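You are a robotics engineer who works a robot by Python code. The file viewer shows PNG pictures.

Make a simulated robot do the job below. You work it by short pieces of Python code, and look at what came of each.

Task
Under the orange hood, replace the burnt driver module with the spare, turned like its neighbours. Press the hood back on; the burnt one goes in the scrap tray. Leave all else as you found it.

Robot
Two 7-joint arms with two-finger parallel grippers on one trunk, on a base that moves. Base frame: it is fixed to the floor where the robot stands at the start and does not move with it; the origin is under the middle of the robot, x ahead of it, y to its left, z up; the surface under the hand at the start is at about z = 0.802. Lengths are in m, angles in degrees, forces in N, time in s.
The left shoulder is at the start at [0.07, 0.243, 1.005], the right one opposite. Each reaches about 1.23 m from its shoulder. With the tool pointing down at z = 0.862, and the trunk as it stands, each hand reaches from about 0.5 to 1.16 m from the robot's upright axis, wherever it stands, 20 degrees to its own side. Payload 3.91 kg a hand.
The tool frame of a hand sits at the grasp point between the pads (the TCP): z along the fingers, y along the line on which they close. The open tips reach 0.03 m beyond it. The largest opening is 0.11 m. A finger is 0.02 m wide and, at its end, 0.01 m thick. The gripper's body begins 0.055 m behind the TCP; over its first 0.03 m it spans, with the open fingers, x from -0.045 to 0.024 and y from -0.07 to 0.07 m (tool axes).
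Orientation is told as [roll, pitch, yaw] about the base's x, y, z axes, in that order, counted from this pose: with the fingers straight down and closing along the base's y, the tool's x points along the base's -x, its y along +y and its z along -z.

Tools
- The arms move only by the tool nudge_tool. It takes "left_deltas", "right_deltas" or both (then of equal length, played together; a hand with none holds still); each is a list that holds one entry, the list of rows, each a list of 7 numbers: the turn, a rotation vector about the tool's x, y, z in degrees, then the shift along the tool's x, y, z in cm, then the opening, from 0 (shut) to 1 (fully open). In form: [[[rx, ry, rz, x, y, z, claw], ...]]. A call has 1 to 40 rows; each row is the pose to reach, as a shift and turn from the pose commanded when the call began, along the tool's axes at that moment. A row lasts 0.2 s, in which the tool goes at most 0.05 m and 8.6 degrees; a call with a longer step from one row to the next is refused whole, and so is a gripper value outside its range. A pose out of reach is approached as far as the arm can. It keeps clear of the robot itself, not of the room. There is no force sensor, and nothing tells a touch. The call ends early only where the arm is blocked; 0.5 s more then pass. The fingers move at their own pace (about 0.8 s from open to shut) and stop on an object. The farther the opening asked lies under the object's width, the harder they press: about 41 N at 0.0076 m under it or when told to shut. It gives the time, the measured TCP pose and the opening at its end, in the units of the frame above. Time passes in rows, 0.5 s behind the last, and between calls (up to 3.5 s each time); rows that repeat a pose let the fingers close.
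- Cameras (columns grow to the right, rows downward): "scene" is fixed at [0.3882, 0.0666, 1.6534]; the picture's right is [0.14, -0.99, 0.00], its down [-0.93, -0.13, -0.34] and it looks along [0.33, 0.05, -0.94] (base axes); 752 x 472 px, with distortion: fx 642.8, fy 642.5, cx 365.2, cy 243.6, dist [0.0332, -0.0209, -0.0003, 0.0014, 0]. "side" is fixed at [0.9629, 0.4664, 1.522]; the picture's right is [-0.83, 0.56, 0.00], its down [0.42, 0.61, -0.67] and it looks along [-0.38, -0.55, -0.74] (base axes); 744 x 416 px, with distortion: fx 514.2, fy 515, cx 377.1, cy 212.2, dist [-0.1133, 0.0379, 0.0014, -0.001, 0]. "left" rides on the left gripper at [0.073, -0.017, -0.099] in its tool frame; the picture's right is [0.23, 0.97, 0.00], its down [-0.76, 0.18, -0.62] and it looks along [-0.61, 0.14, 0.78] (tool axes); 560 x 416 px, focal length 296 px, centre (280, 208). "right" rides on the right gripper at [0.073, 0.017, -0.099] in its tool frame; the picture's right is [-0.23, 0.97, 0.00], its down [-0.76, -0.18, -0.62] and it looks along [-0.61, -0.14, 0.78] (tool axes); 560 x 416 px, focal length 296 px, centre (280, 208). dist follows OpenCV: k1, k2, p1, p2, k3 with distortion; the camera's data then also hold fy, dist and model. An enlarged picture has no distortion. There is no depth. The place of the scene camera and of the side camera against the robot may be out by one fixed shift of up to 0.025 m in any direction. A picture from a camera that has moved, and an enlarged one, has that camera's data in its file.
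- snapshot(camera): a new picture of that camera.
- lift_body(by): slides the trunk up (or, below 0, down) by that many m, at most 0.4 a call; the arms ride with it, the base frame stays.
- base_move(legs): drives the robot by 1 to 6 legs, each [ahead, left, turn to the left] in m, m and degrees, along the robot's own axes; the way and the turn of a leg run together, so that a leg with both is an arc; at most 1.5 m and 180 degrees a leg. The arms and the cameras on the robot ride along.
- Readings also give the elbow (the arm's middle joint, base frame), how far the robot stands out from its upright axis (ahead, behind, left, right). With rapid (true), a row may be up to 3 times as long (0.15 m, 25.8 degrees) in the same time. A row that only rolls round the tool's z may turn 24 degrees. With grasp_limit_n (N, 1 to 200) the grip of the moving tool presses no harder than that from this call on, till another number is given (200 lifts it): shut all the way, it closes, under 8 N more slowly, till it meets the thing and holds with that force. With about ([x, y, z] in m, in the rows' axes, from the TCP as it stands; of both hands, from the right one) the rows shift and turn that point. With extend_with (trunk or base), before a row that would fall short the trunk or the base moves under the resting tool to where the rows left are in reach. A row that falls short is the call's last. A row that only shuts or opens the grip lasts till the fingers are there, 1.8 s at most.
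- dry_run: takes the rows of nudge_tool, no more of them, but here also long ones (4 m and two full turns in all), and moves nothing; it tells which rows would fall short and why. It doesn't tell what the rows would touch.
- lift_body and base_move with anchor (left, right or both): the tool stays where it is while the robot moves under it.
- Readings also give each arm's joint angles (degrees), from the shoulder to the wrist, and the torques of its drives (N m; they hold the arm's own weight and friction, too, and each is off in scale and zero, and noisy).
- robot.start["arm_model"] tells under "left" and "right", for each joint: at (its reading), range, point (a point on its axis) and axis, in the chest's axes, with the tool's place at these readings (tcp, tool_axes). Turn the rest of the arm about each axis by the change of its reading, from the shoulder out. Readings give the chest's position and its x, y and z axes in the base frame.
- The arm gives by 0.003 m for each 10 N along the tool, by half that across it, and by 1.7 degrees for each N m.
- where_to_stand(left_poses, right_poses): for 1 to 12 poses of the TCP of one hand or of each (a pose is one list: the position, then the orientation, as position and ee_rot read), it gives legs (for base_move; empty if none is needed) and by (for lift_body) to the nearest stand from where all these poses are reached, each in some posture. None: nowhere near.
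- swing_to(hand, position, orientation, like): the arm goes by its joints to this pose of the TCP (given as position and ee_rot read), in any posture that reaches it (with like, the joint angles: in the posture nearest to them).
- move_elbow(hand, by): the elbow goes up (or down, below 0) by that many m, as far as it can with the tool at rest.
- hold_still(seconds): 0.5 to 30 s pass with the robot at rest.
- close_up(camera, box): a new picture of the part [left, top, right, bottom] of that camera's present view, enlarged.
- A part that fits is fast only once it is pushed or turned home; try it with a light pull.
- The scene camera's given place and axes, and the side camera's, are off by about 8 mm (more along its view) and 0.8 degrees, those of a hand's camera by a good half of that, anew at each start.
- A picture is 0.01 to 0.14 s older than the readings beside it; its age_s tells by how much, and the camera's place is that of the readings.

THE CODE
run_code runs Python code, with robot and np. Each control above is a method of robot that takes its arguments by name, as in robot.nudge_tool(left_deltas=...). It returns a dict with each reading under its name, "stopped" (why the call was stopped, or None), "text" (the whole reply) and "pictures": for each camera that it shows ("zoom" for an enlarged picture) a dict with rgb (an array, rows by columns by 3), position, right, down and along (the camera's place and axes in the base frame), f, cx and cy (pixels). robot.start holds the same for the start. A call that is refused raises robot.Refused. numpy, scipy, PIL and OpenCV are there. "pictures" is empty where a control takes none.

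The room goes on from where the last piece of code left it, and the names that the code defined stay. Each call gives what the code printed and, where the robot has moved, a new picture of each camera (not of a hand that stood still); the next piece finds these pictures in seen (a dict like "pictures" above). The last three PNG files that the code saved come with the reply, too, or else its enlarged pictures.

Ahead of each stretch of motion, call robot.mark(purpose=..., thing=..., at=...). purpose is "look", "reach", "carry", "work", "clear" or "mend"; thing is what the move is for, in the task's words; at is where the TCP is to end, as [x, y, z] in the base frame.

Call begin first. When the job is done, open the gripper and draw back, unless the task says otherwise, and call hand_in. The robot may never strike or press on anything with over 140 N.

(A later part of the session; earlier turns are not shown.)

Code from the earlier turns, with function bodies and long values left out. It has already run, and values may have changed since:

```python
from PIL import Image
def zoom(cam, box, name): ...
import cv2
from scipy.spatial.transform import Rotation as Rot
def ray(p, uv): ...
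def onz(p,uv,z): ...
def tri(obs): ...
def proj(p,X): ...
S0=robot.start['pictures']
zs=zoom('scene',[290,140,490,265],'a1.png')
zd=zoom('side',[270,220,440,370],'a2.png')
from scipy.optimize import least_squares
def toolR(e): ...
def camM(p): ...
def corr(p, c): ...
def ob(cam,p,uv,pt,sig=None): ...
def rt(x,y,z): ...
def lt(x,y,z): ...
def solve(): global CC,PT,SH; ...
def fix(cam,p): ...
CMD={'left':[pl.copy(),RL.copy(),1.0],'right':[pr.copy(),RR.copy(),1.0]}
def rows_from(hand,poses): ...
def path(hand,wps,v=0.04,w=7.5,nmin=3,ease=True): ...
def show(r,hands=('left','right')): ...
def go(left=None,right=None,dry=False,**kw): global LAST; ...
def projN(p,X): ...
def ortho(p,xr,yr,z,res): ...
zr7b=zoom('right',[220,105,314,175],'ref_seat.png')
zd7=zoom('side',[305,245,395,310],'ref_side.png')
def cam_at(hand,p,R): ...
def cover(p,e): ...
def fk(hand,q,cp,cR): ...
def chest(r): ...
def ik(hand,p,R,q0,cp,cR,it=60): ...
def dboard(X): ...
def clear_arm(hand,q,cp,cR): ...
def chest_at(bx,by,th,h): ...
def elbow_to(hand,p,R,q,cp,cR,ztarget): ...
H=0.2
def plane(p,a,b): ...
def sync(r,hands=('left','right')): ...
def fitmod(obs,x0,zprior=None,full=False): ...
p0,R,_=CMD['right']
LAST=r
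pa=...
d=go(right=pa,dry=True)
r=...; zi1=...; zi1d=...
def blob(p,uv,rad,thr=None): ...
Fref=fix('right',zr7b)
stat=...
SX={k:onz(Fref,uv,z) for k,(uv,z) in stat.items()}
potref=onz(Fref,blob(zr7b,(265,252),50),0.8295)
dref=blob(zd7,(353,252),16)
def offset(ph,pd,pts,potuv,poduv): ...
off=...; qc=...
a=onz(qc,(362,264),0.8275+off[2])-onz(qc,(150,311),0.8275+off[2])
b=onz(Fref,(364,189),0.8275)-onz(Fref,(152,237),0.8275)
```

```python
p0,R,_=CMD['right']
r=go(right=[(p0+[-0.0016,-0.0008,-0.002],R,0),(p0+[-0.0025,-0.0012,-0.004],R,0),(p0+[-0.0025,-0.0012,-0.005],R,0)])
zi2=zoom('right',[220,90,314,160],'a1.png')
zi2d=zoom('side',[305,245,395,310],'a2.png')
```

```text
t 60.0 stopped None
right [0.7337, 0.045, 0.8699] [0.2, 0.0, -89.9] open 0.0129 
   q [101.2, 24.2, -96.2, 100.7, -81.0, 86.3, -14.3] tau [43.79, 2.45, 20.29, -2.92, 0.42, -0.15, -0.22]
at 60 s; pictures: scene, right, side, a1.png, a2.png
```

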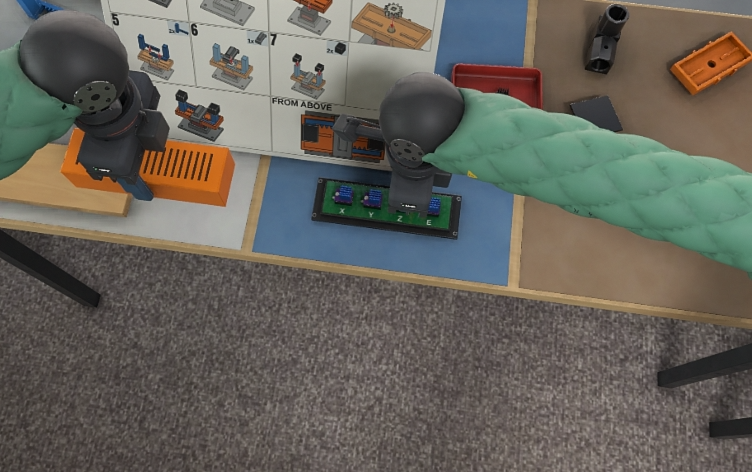

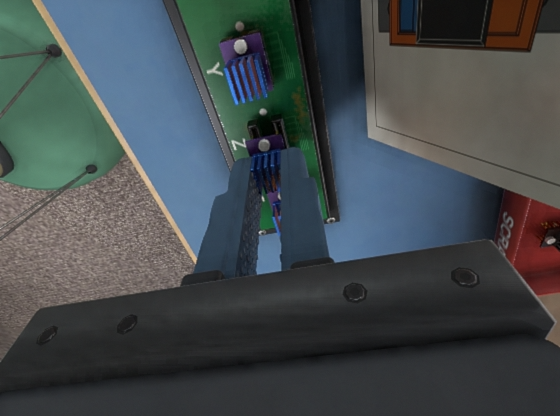

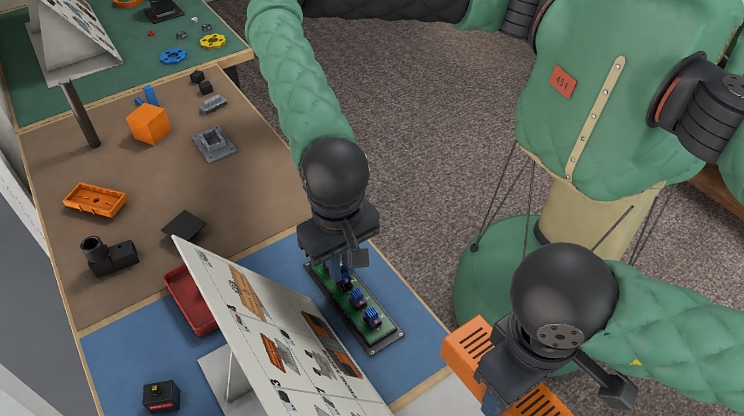

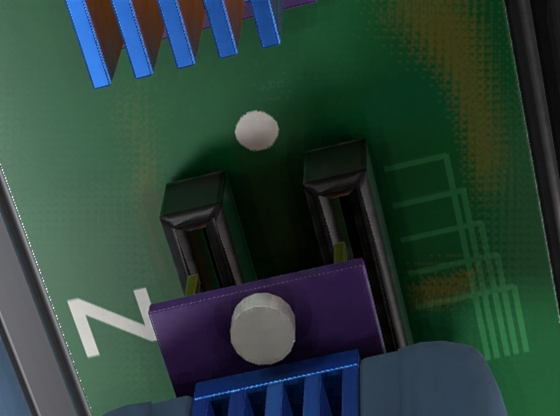

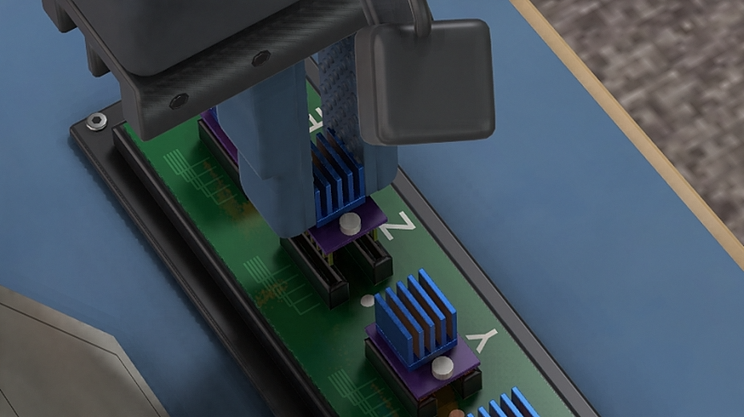

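```python
off,qc=offset(zi2,zi2d,{'dot':blob(zi2,(257,131),35),'Ya':(93,88),'Yb':(282,44),'sa':(161,216),'sb':(366,174)},(263,328),(350,223))
print(LAST['text'])
```

```text
cam corr [ 0.462  -0.8664  0.4313] res [-0.0494  1.2435  0.1163  0.7471 -1.7206  0.4249  0.0608  1.1225  1.9125 -3.6479]
pot minus seated (mm) [-0.3751 -1.4001 10.5586] [0.0, 0.0]
t: 60.0
left_position: [0.6941, 0.3594, 0.9536]
left_ee_rot: [-0.4, 0.0, -89.9]
left_opening: 0.0577
left_joint angles: [94.2, 62.4, -77.8, 111.5, 97.5, -104.0, -39.7]
left_joint torques: [39.43, -5.19, 18.86, -4.09, 0.11, -0.52, -0.26]
left_elbow: [0.3499, 0.7042, 1.0258]
right_position: [0.7337, 0.045, 0.8699]
right_ee_rot: [0.2, 0.0, -89.9]
right_opening: 0.0129
right_joint angles: [101.2, 24.2, -96.2, 100.7, -81.0, 86.3, -14.3]
right_joint torques: [43.79, 2.45, 20.29, -2.92, 0.42, -0.15, -0.22]
right_elbow: [0.566, -0.4295, 1.09]
right joints allow a turn about the tool's z of: [190.0, -150.0]
trunk travel left (down, up): [-0.445, 0.495]
robot x, y, heading: [-0.0074, -0.0001, -0.4]
stands out: [0.795, 0.27, 0.797, 0.504]
chest position: [0.0046, 0.0015, 0.9961]
chest axes: [[1.0, 0.0008, -0.0099], [-0.0008, 1.0, -0.0028], [0.0099, 0.0028, 0.9999]]
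at 60 s; pictures: none, as the robot has not moved
```

```python
p0,R,_=CMD['right']
r=go(right=[(p0+[0.0003,0.0009,-0.001],R,0),(p0+[0.0003,0.0011,-0.0025],R,0),(p0+[0.0003,0.0011,-0.0035],R,0)])
zi3=zoom('right',[220,90,314,160],'a1.png')
zi3d=zoom('side',[305,245,395,310],'a2.png')
```

```text
t 61.1 stopped None
right [0.7356, 0.0467, 0.8672] [0.3, 0.0, -90.0] open 0.0129 
   q [101.0, 24.1, -96.3, 100.7, -81.3, 86.1, -14.2] tau [43.79, 2.87, 18.88, -2.75, 0.58, -0.2, -0.21]
at 61 s; pictures: scene, right, side, a1.png, a2.png
```

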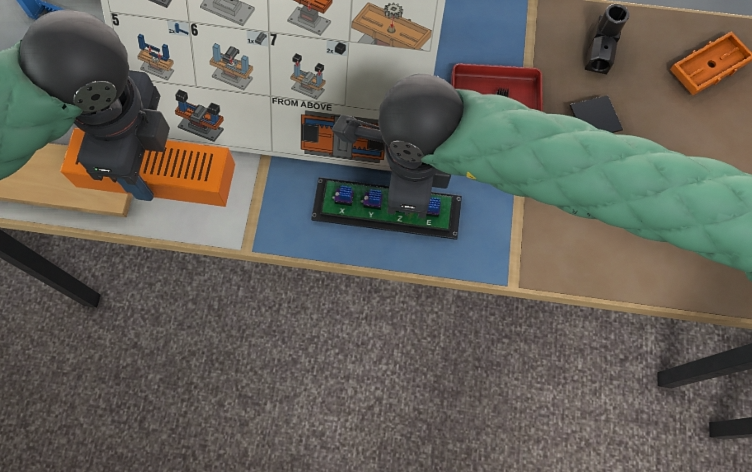

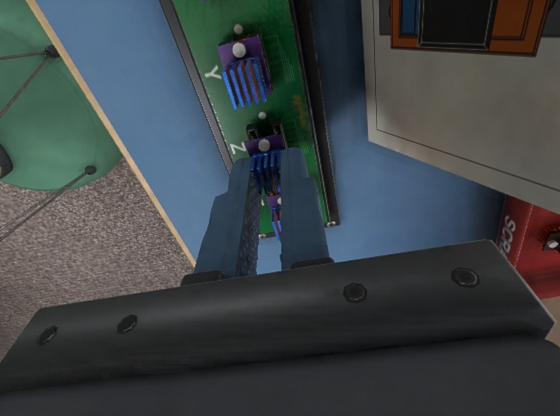

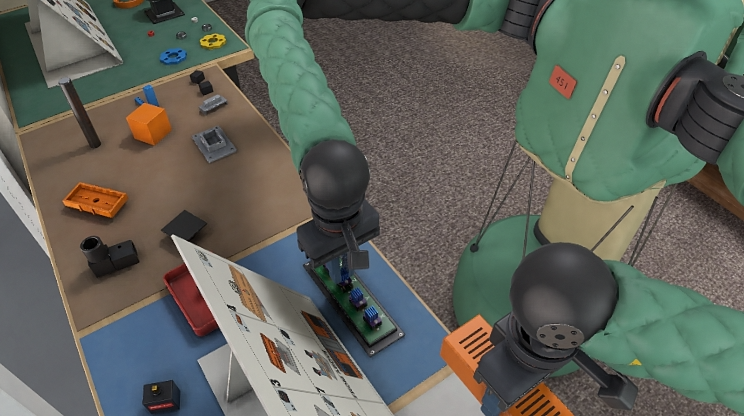

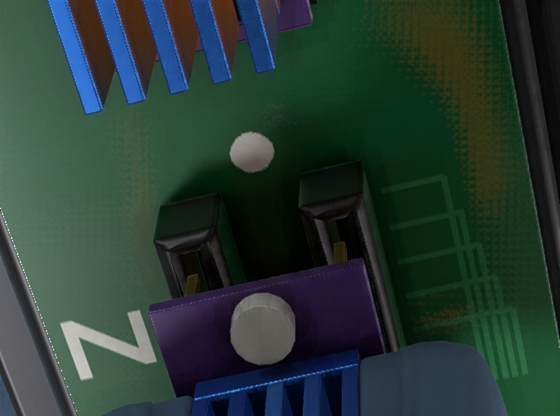

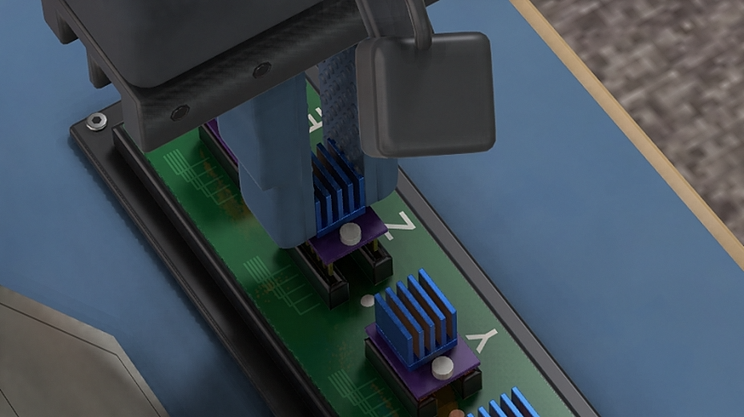

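```python
off,qc=offset(zi3,zi3d,{'dot':blob(zi3,(252,152),35),'Ya':(85,114),'Yb':(276,69),'sa':(154,240),'sb':(361,197)},(263,328),(350,234))
```

```text
cam corr [ 0.1012 -1.3873  0.4716] res [-0.638   0.8863 -0.4177  0.8372 -1.4789  1.4412  0.2329  0.1326  2.6405 -3.6474]
pot minus seated (mm) [ 0.1157 -0.8007  7.3211] [0.0, 0.0]
at 61 s; pictures: none, as the robot has not moved
```

```python
robot.mark(purpose='work',thing='spare driver module',at=[0.7355,0.0475,0.859])
p0,R,_=CMD['right']; P_MOUTH=p0.copy()
r=go(right=[(p0+[0,0.0006,-dz],R,0) for dz in (0.0012,0.003,0.005,0.007,0.009,0.011,0.012)])
zi4=zoom('right',[220,90,314,160],'a1.png')
zi4d=zoom('side',[305,245,395,310],'a2.png')
```

```text
t 62.7 stopped None
right [0.7349, 0.0483, 0.8597] [0.2, 0.0, -89.9] open 0.0129 
   q [100.4, 24.0, -96.5, 100.6, -81.7, 85.7, -14.2] tau [38.29, 0.68, 14.34, -1.63, 0.32, -0.31, 0.01]
at 63 s; pictures: scene, right, side, a1.png, a2.png
```

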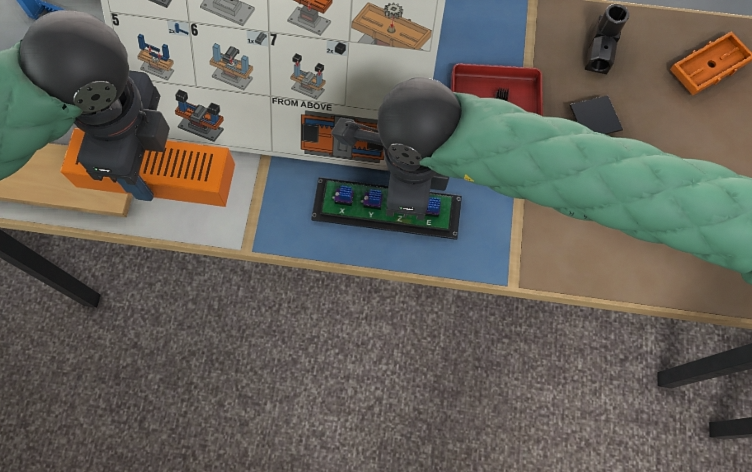

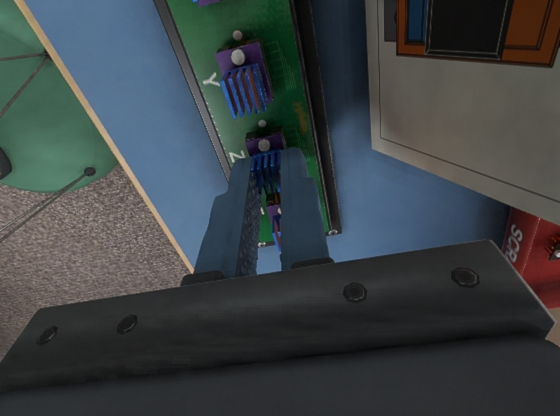

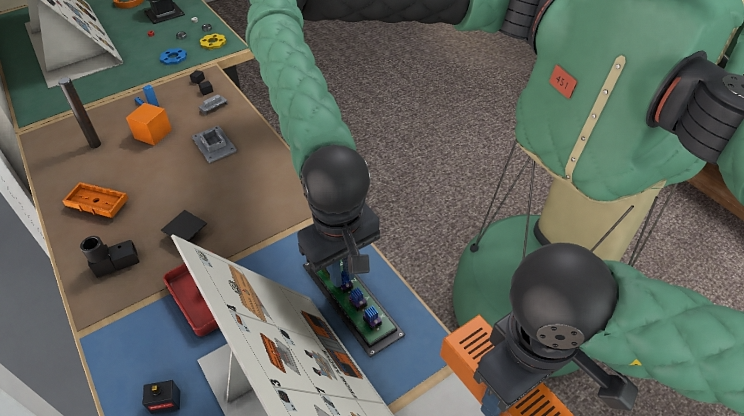

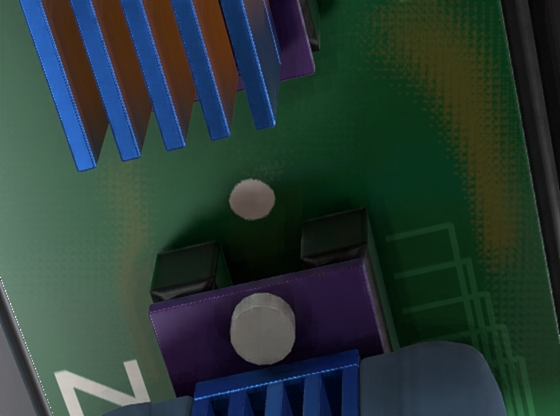

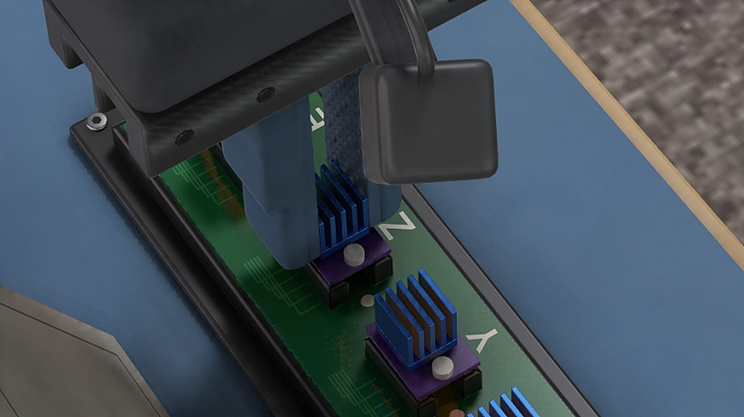

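```python
off,qc=offset(zi4,zi4d,{'dot':blob(zi4,(252,199),35),'Ya':(75,172),'Yb':(274,126),'sa':(151,292),'sb':(369,244)},(263,328),(354,254))
a=zd7['rgb'][200:320,290:410]; b=zi4d['rgb'][200:320,290:410]
Image.fromarray(np.hstack([a,b])).resize((1200,600),Image.BICUBIC).save('a1.png')
print(blob(zd7,(353,252),16),blob(zi4d,(354,254),16))
```

```text
cam corr [ 0.2686 -0.3986 -0.697 ] res [-0.6955 -0.1135  0.6175 -0.4681  1.1555  0.0064 -0.8788  0.1147 -0.5928  0.5377]
pot minus seated (mm) [ 0.1204  0.5021 -0.1034] [0.0, 0.0]
[353.3791 252.6921] [354.0327 254.608 ]
at 63 s; pictures: a1.png
```

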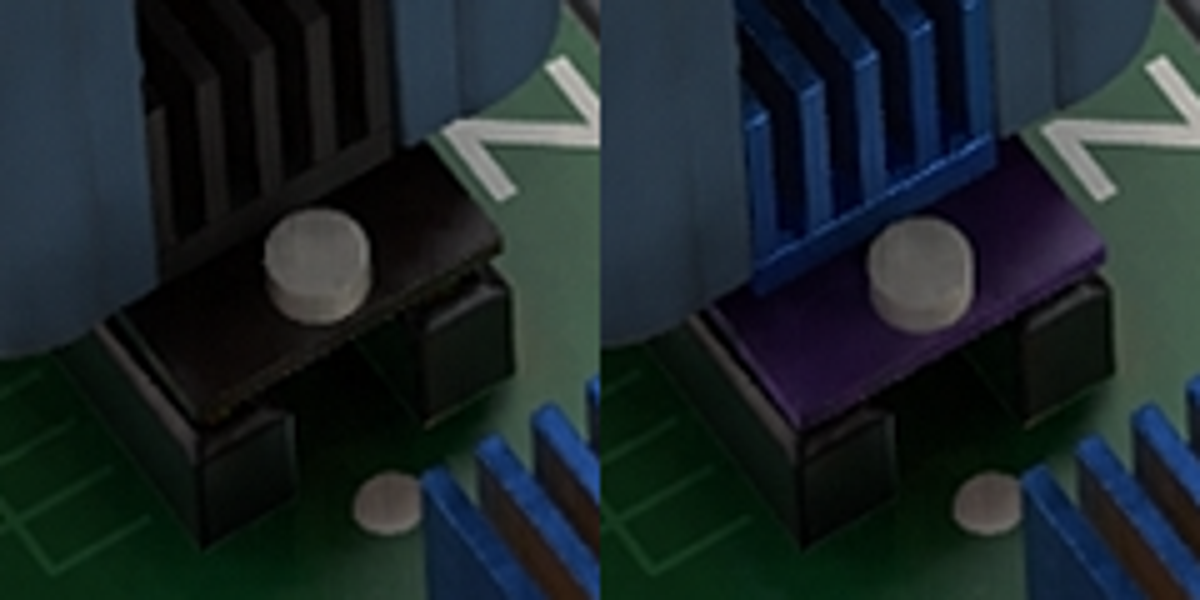

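```python
p0,R,_=CMD['right']
zn=P_MOUTH[2]-0.0073
r=go(right=[(np.array([p0[0],p0[1]-0.0003,z]),R,0) for z in (zn-0.002,zn+0.0005,zn+0.0018)])
zi5=zoom('right',[220,90,314,160],'a1.png')
zi5d=zoom('side',[305,245,395,310],'a2.png')
print(blob(zi5d,(354,254),16),blob(zi5,(252,199),35),blob(zi4,(252,199),35))
```

```text
t 63.4 stopped None
right [0.735, 0.0484, 0.8597] [0.1, -0.1, -89.9] open 0.0129 
   q [100.5, 23.9, -96.5, 100.6, -81.6, 85.9, -14.1] tau [46.8, 3.36, 22.69, -2.93, 0.51, 0.1, -0.23]
[354.0574 254.7282] [251.4186 198.7335] [251.493  198.6848]
at 63 s; pictures: scene, side, a1.png, a2.png
```

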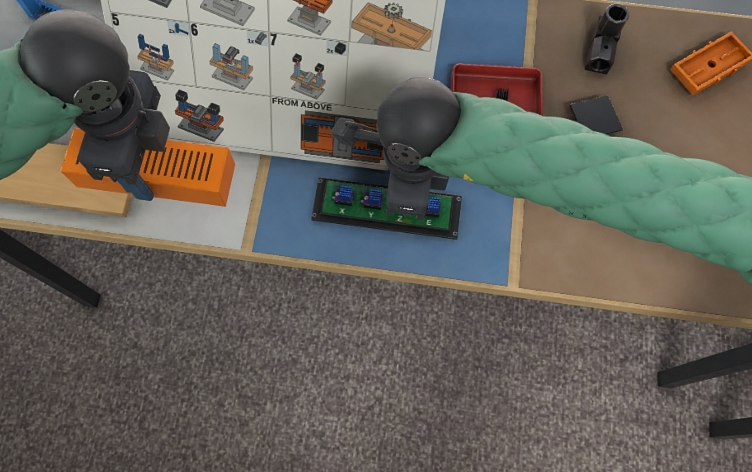

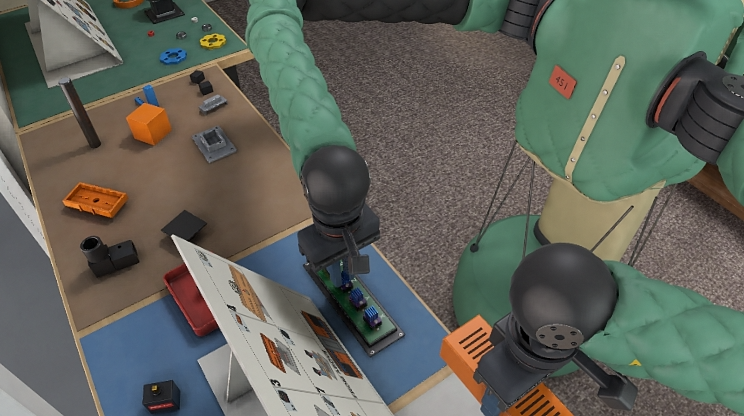

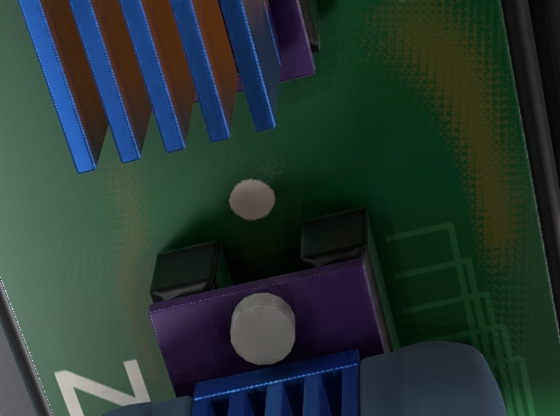

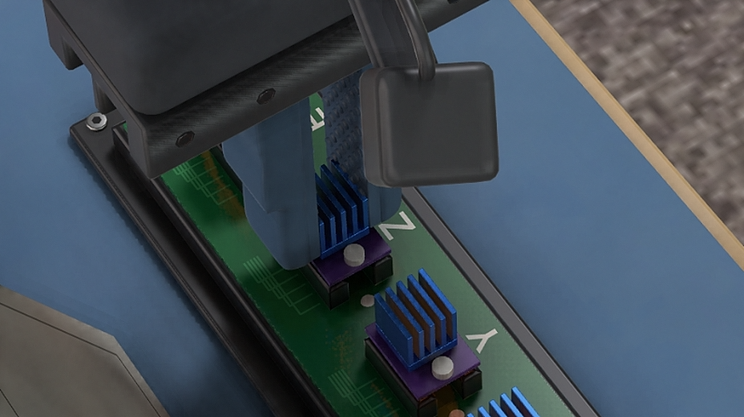

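```python
robot.mark(purpose='clear',thing='spare driver module',at=[0.71,-0.2,0.98])
p0,R,_=CMD['right']
pn=np.array([p0[0],p0[1],zn])
r=go(right=[(pn,R,0.3)])
if r['right_opening']>0.028:
    pa=path('right',[(pn+[0,0,0.045],None,0.045),([0.71,-0.2,0.98],None,0.09)])
    r=go(right=pa)
    zs10=zoom('scene',[355,172,455,235],'a1.png'); zd10=zoom('side',[305,245,395,310],'a2.png')
```

```text
t 64.4 stopped None
right [0.735, 0.0487, 0.8602] [0.1, -0.2, -90.0] open 0.0327 
   q [100.5, 23.9, -96.5, 100.5, -81.5, 86.0, -14.2] tau [44.11, 2.34, 18.9, -3.17, 0.36, -0.05, -0.16]
t 67.4 stopped None
right [0.711, -0.1993, 0.9817] [-0.2, -0.2, -89.9] open 0.0894 
   q [107.6, 48.0, -92.3, 109.3, -75.6, 96.2, -28.3] tau [36.58, -4.22, 17.44, -3.95, 0.62, -0.16, -0.14]
at 67 s; pictures: scene, right, side, a1.png, a2.png
```

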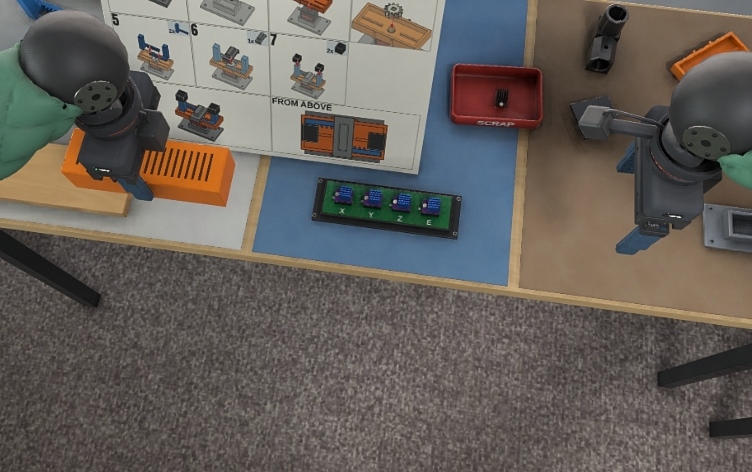

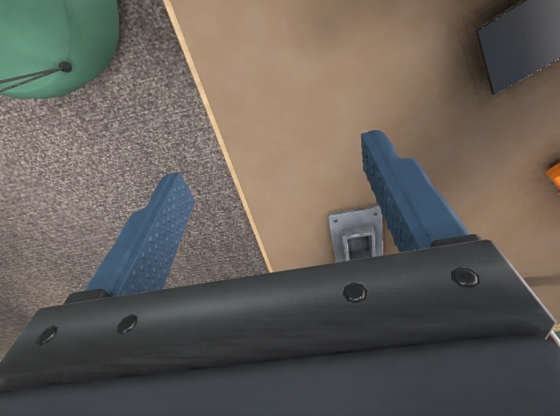

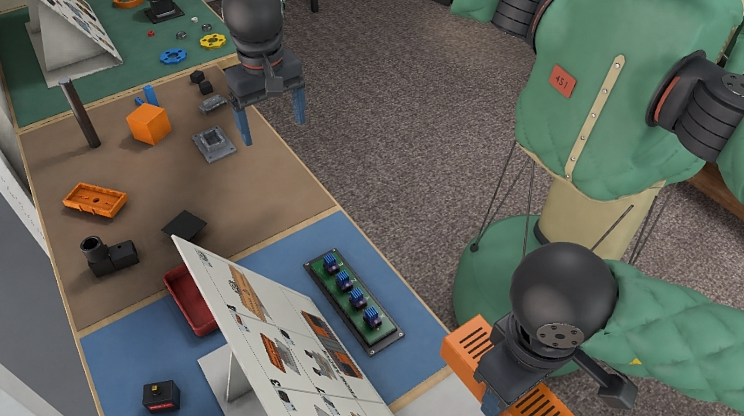

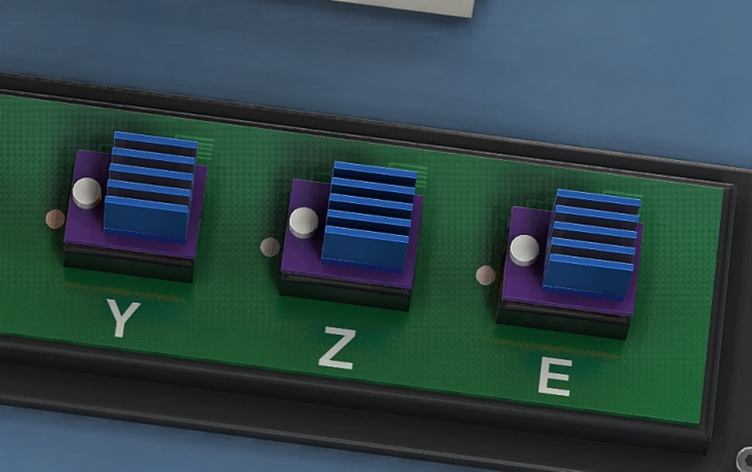

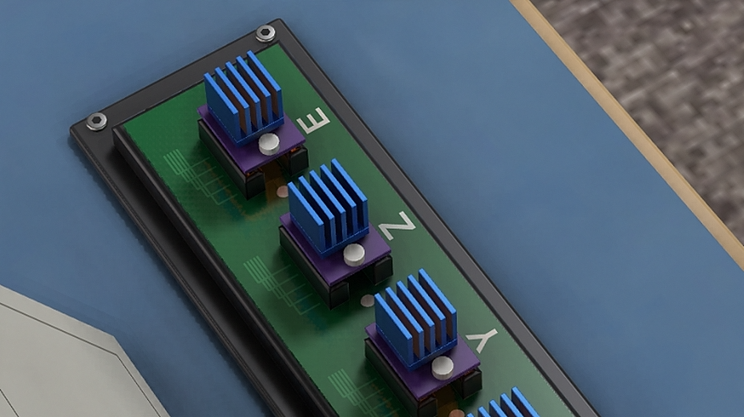

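```python
robot.mark(purpose='carry',thing='orange hood',at=[0.7349,0.0736,0.85])
E=[-0.1,0.1,-90.0]
pa=path('left',[([0.728,0.13,0.935],E,None),([0.7345,0.076,0.912],E,None),([0.7345,0.0736,0.868],E,None)],v=0.035)
d=go(left=pa,dry=True)
if 'every row is in reach' in d['text']:
    r=go(left=pa)
    zs11=zoom('scene',[290,140,490,265],'a1.png'); zd11=zoom('side',[270,220,440,370],'a2.png')
```

```text
12 rows; every row is in reach
t 70.8 stopped None
left [0.7356, 0.0749, 0.8673] [0.0, 0.3, -89.9] open 0.0577 
   q [90.5, 36.0, -83.4, 106.3, 91.7, -96.5, -19.6] tau [51.51, -2.68, 20.36, -2.22, 0.18, -0.53, -0.17]
at 71 s; pictures: scene, left, side, a1.png, a2.png
```

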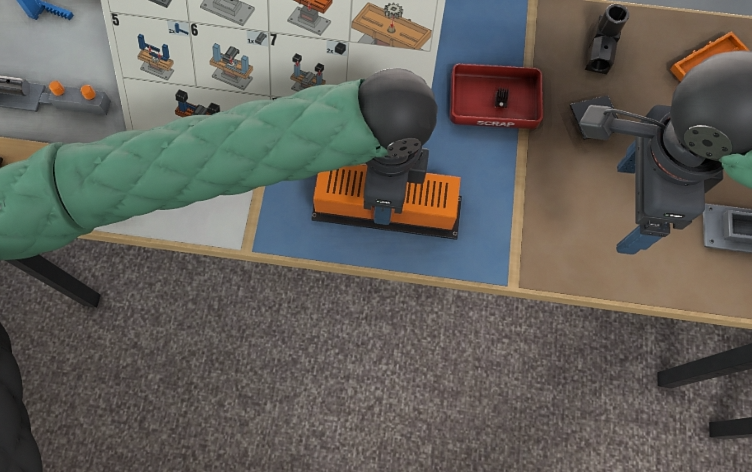

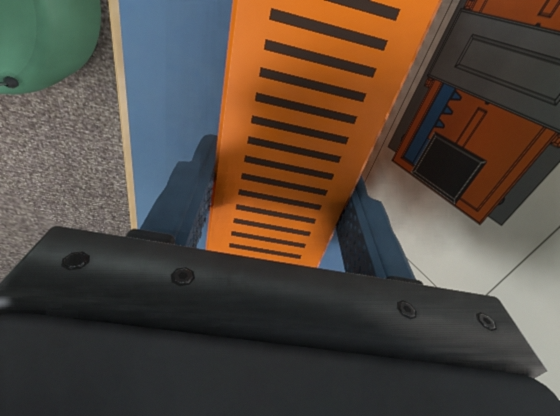

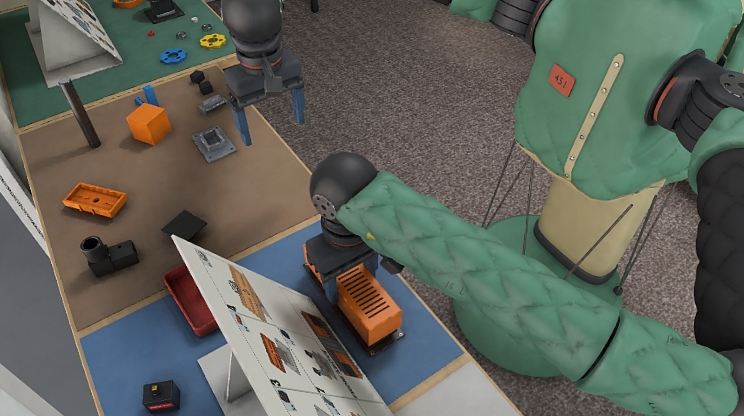

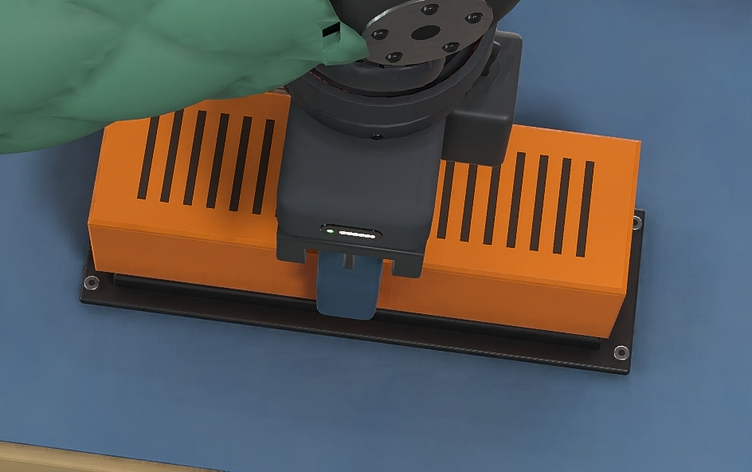

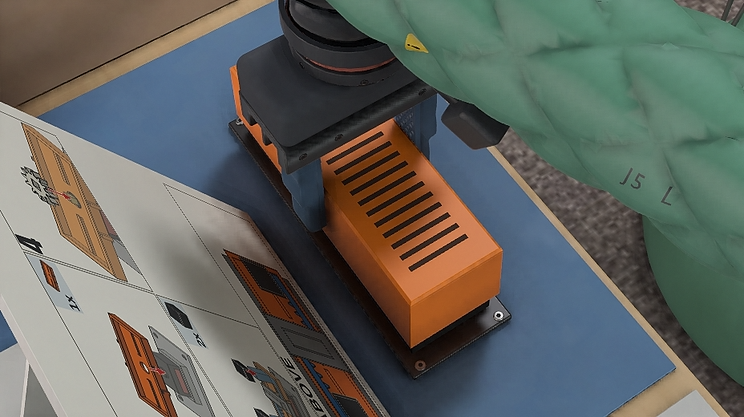

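```python
def slot(p,uv):
    im=p['rgb'].astype(float); m=(im[...,0]<140).astype(np.uint8)
    n,lab,st,cen=cv2.connectedComponentsWithStats(m)
    ok=[i for i in range(1,n) if 250<st[i,4]<1200]
    i=min(ok,key=lambda i:np.linalg.norm(cen[i]-uv)); return cen[i]
Fs_=fix('scene',zs); Fd_=fix('side',zd)
# slots numbered from the left end (0) to the right end (19)
s_ref={2:(200,182),3:(222,185),17:(539,226),19:(584,232)}; d_ref={0:(437,268),3:(412,232)}
def hoodoff(ps,pd,s_now,d_now):
    P=[]
    for k in s_ref: P.append((Fs_,onz(Fs_,slot(zs,s_ref[k]),0.85),slot(ps,s_now[k])))
    for k in d_ref: P.append((Fd_,onz(Fd_,slot(zd,d_ref[k]),0.85),slot(pd,d_now[k])))
    c=np.array([0.7345,0.072,0.85])
    def f(x):
        Rm=Rot.from_euler('z',x[3],degrees=True).as_matrix()
        return np.concatenate([proj(F,c+Rm@(X-c)+x[:3]/1000)-uv for F,X,uv in P])
    s=least_squares(f,np.zeros(4)); print('hood offset mm, deg',s.x,'res',s.fun); return s.x
ho=hoodoff(zs11,zd11,{2:(194,158),3:(216,161),17:(540,203),19:(586,209)},{0:(438,252),3:(413,215)})
```

```text
hood offset mm, deg [ 1.5592  4.6948 16.4377  0.1647] res [ -7.6254   0.9283  15.131    4.0777  -8.185   -0.7201  -8.2397  -0.9387   2.4606   6.5194 -14.2667 -15.7666]
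at 71 s; pictures: none, as the robot has not moved
```

```python
def slots(p,lo=250):
    im=p['rgb'].astype(float); m=(im[...,0]<120).astype(np.uint8)
    n,lab,st,cen=cv2.connectedComponentsWithStats(m); out=[]
    for i in range(1,n):
        if lo<st[i,4]<1200:
            ring=cv2.dilate((lab==i).astype(np.uint8),np.ones((7,7)))>0; ring&=lab!=i
            c=im[ring].mean(0)
            if c[0]>c[2]+80: out.append([*cen[i],st[i,4]])
    return np.array(out)
for p in (zs,zs11): a=slots(p); print(a[np.argsort(a[:,0])].round(1).tolist())
for p in (zd,zd11): a=slots(p); print(a[np.argsort(-a[:,1])].round(1).tolist())
```

```text
[[156.0, 176.4, 758.0], [178.3, 179.5, 759.0], [200.7, 182.1, 762.0], [223.1, 185.2, 757.0], [245.5, 188.2, 761.0], [267.9, 190.9, 763.0], [290.4, 193.9, 762.0], [312.8, 197.0, 754.0], [335.3, 199.7, 764.0], [357.8, 202.7, 762.0], [380.3, 205.7, 765.0], [402.8, 208.5, 758.0], [425.4, 211.3, 767.0], [447.9, 214.3, 756.0], [470.4, 217.5, 770.0], [493.0, 220.4, 762.0], [515.6, 223.2, 763.0], [538.2, 226.2, 758.0], [560.9, 229.4, 769.0], [583.5, 232.2, 766.0]]
[[194.6, 156.9, 840.0], [217.4, 159.8, 882.0], [240.1, 163.4, 915.0], [515.5, 199.5, 804.0], [538.6, 202.6, 794.0], [561.7, 205.6, 804.0], [584.7, 208.7, 798.0]]
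[[437.0, 267.1, 328.0], [428.2, 256.3, 327.0], [419.8, 245.5, 317.0], [411.4, 234.8, 310.0], [403.1, 224.2, 307.0], [394.9, 213.8, 298.0], [386.6, 203.6, 293.0], [378.6, 193.4, 287.0], [370.9, 183.2, 286.0], [363.0, 173.3, 282.0], [355.4, 163.3, 274.0], [347.6, 153.6, 274.0], [340.0, 144.0, 265.0], [332.6, 134.4, 261.0], [325.1, 125.0, 259.0], [317.8, 115.7, 251.0]]
[[437.5, 252.3, 344.0], [428.4, 241.4, 346.0], [419.7, 230.6, 360.0], [410.9, 219.9, 381.0], [354.1, 147.9, 308.0]]
at 71 s; pictures: none, as the robot has not moved
```

```python
def hoodfit(sp,dp):
    P=[(Fs_,onz(Fs_,a,0.85),np.array(b)) for a,b in sp]+[(Fd_,onz(Fd_,a,0.85),np.array(b)) for a,b in dp]
    c=np.array([0.7345,0.072,0.85])
    def f(x):
        Rm=Rot.from_euler('z',x[3],degrees=True).as_matrix()
        return np.concatenate([proj(F,c+Rm@(X-c)+x[:3]/1000)-uv for F,X,uv in P])
    s=least_squares(f,np.zeros(4)); print('hood offset mm, deg',s.x,'res',s.fun); return s.x
SREF=[(200.7,182.1),(223.1,185.2),(560.9,229.4),(583.5,232.2)]; DREF=[(437.0,267.1),(428.2,256.3)]
ho=hoodfit(list(zip(SREF,[(194.6,156.9),(217.4,159.8),(561.7,205.6),(584.7,208.7)])),list(zip(DREF,[(437.5,252.3),(428.4,241.4)])))
```

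```text
hood offset mm, deg [ 1.0773  1.9429 18.5143 -0.153 ] res [-0.0958 -0.2079 -0.0569  0.1013  0.1534  0.1175  0.2083 -0.0763  0.0557  0.1375  0.2032  0.0799]
at 71 s; pictures: none, as the robot has not moved
```

```python
p0,R,_=CMD['left']
R2=Rot.from_euler('z',0.12,degrees=True).as_matrix()@R
r=go(left=[(p0+[-0.0006,-0.0009,-0.003],R2,0),(p0+[-0.001,-0.0016,-0.006],R2,0),(p0+[-0.001,-0.0016,-0.008],R2,0)])
def hoodnow(guess):
    ps=zoom('scene',[290,140,490,265],'a1.png'); pd=zoom('side',[270,220,440,370],'a2.png')
    A=slots(ps)[:,:2]; Bd=slots(pd)[:,:2]; sp=[]; dp=[]
    for F,ref,C,out in ((Fs_,SREF,A,sp),(Fd_,DREF,Bd,dp)):
        for a in ref:
            g=proj(F,onz(F,a,0.85)+np.array(guess)/1000); k=np.argmin(np.linalg.norm(C-g,axis=1))
            if np.linalg.norm(C[k]-g)<6.5: out.append((a,C[k]))
    print(len(sp),len(dp)); return hoodfit(sp,dp)
ho=hoodnow([0,0,10.5])
```

```text
t 71.8 stopped None
left [0.734, 0.0737, 0.858] [0.0, 0.3, -89.9] open 0.0577 
   q [89.9, 36.0, -83.7, 106.5, 91.1, -96.1, -19.3] tau [51.44, -2.65, 20.04, -2.77, 0.01, -0.56, -0.26]
4 2
hood offset mm, deg [-0.3956  0.1406  9.4345 -0.1459] res [-0.1083 -0.0354 -0.0664  0.0054  0.1337  0.1112  0.1053 -0.0818 -0.0031  0.0584  0.0567  0.0374]
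at 72 s; pictures: scene, left, side, a1.png, a2.png
```

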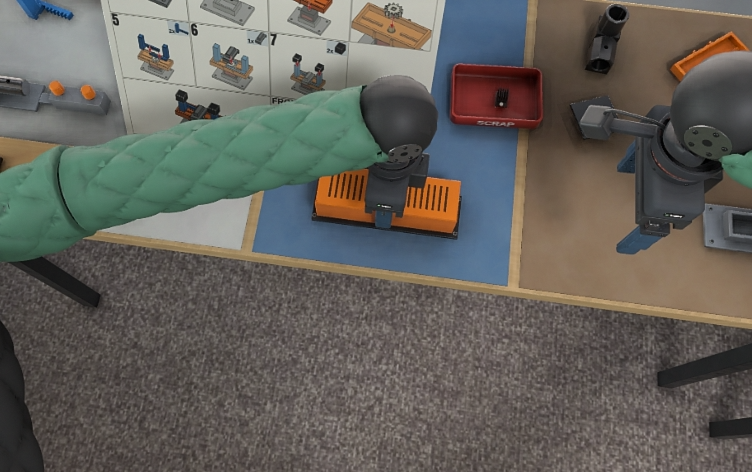

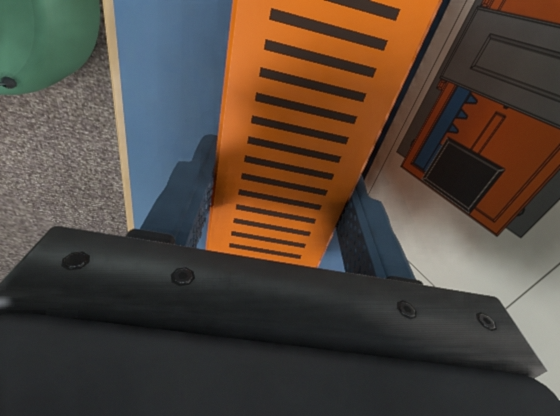

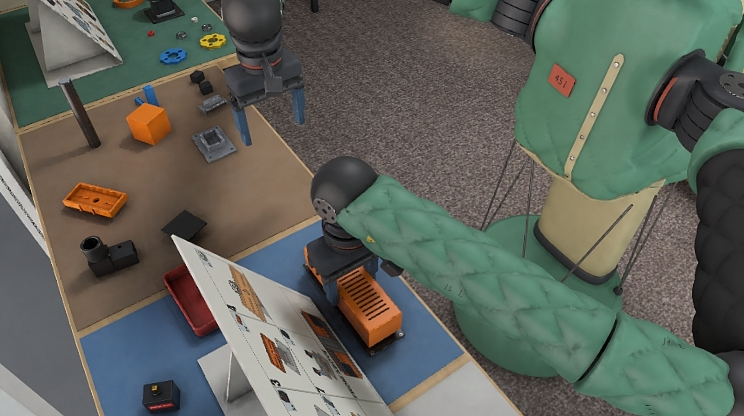

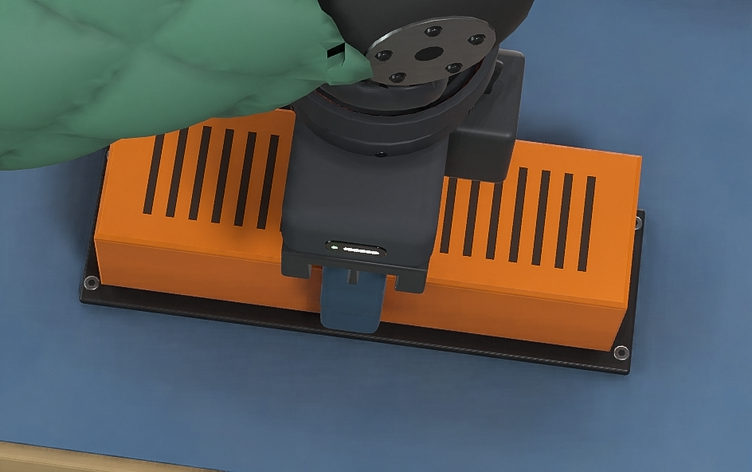

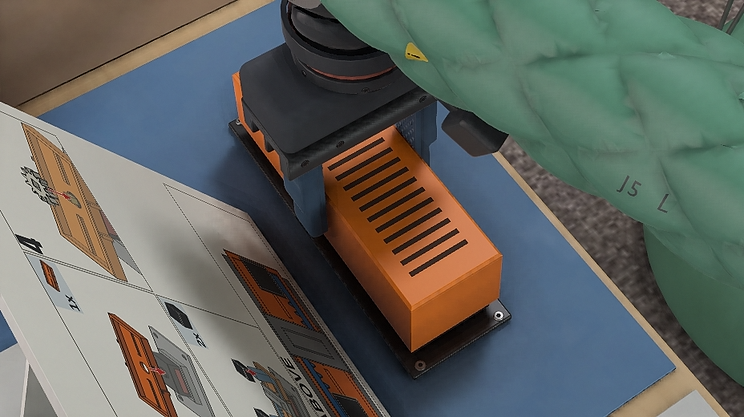

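```python
robot.mark(purpose='work',thing='orange hood',at=[0.7345,0.0736,0.849])
p0,R,_=CMD['left']; H_MOUTH=p0.copy()
r=go(left=[(p0+[0.0002,0,-dz],R,0) for dz in (0.002,0.0045,0.007,0.0095,0.012,0.0145,0.016)])
ho=hoodnow([0,0,1])
```

```text
t 73.4 stopped None
left [0.7344, 0.0725, 0.8502] [-0.1, 0.1, -89.9] open 0.0577 
   q [89.2, 36.0, -83.8, 106.4, 90.6, -95.6, -19.6] tau [42.63, -3.4, 12.34, -1.53, 0.16, -1.4, -0.27]
4 2
hood offset mm, deg [ 0.1703  0.0309  0.1688 -0.1123] res [-0.0588 -0.1892 -0.0893  0.2577  0.0443 -0.0187  0.0264  0.0054 -0.0483 -0.0353 -0.0895  0.0014]
at 73 s; pictures: scene, left, side, a1.png, a2.png
```

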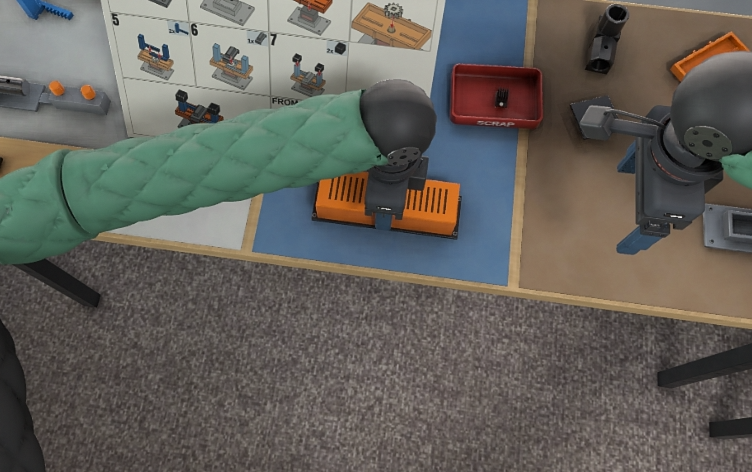

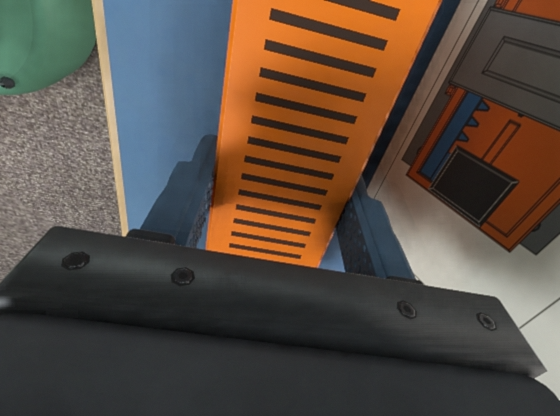

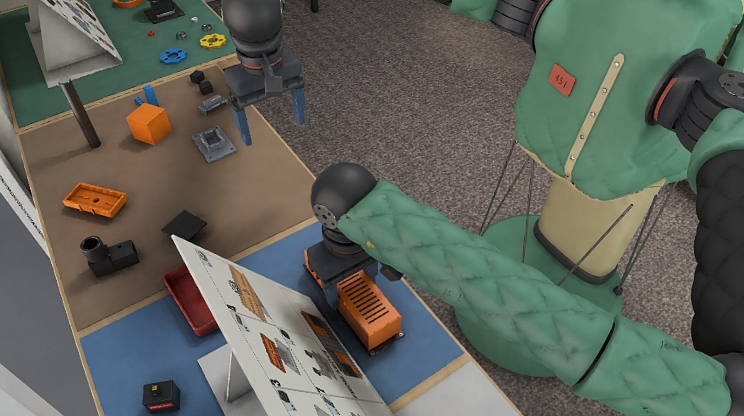

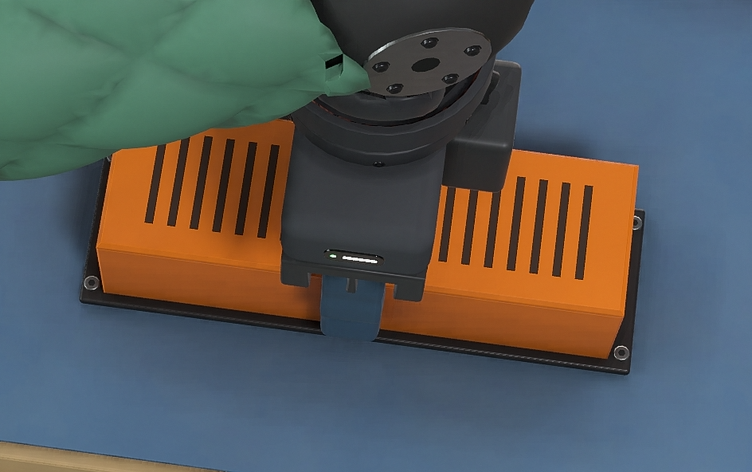

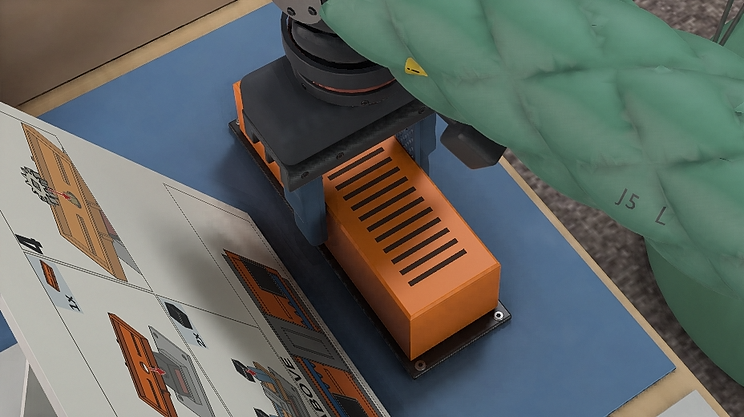

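```python
p0,R,_=CMD['left']
zn=H_MOUTH[2]-0.0093
r=go(left=[(np.array([p0[0],p0[1],z]),R,0) for z in (zn-0.003,zn+0.0003,zn+0.002)])
ho=hoodnow([0,0,1])
```

```text
t 74.2 stopped None
left [0.7344, 0.0725, 0.8502] [-0.1, 0.1, -89.9] open 0.0577 
   q [89.2, 36.0, -83.7, 106.6, 90.6, -95.8, -19.4] tau [53.79, -4.11, 24.77, -0.81, 1.01, 0.34, -0.29]
4 2
hood offset mm, deg [ 0.1507  0.022   0.2411 -0.1356] res [-0.103  -0.1635 -0.1404  0.3127  0.0301 -0.0417  0.0049  0.0179 -0.0597 -0.1405 -0.2804  0.0148]
at 74 s; pictures: scene, side, a1.png, a2.png
```

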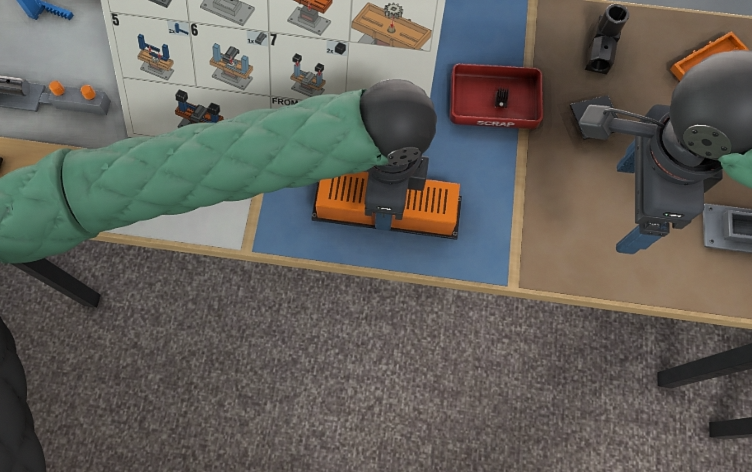

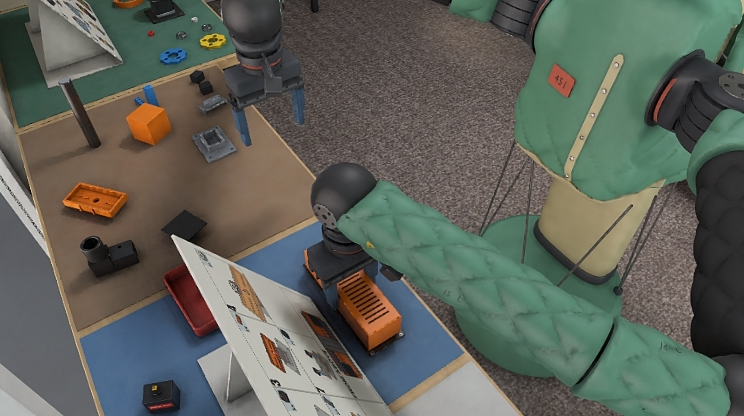

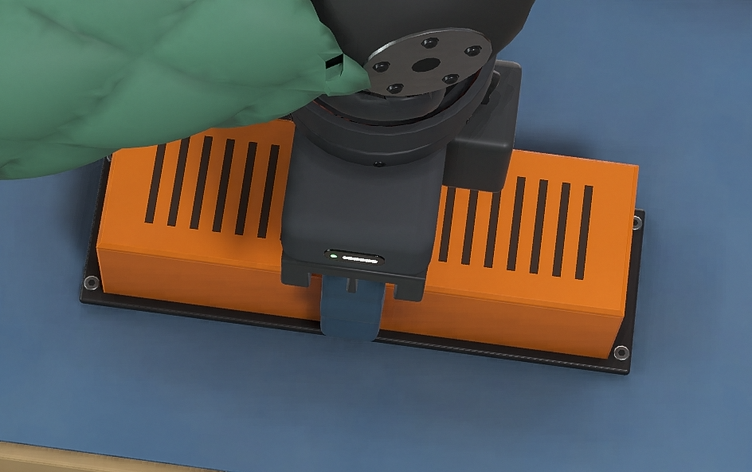

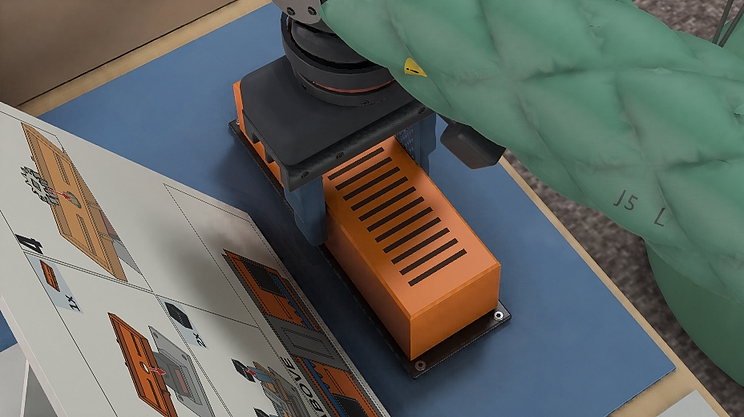

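```python
robot.mark(purpose='clear',thing='orange hood',at=[0.69,0.33,0.98])
p0,R,_=CMD['left']
pn=np.array([p0[0],p0[1],zn])
r=go(left=[(pn,R,0.71)])
if r['left_opening']>0.07:
    pa=path('left',[(pn+[0,0,0.055],None,0.08),([0.69,0.33,0.98],None,0.11)])
    r=go(left=pa)
    ho=hoodnow([0,0,0])
    z=zoom('scene',[440,50,560,135],'a3.png')
    for c in ('scene','side'):
        now=zoom(c,[0,0,S0[c]['rgb'].shape[1],S0[c]['rgb'].shape[0]],'/tmp/x.png')
```

```text
t 75.2 stopped None
left [0.7323, 0.0723, 0.8506] [-0.1, 0.2, -89.9] open 0.0786 
   q [89.2, 36.0, -83.6, 106.7, 90.7, -95.8, -19.3] tau [50.5, -2.21, 19.75, -1.52, 0.12, -0.64, -0.2]
t 78.0 stopped None
left [0.6922, 0.3308, 0.9794] [0.3, 0.3, -90.1] open 0.1096 
   q [95.3, 59.8, -76.5, 111.4, 98.5, -105.6, -37.1] tau [40.1, -4.49, 18.51, -4.06, 0.09, -0.41, -0.25]
4 2
hood offset mm, deg [0.0565 0.0198 0.0064 0.0132] res [ 0.005  -0.0512  0.0175  0.0301  0.0143  0.0488  0.0044 -0.0488 -0.0732  0.0779  0.1359 -0.0478]
at 78 s; pictures: scene, left, side, a2.png, a3.png, x.png
```

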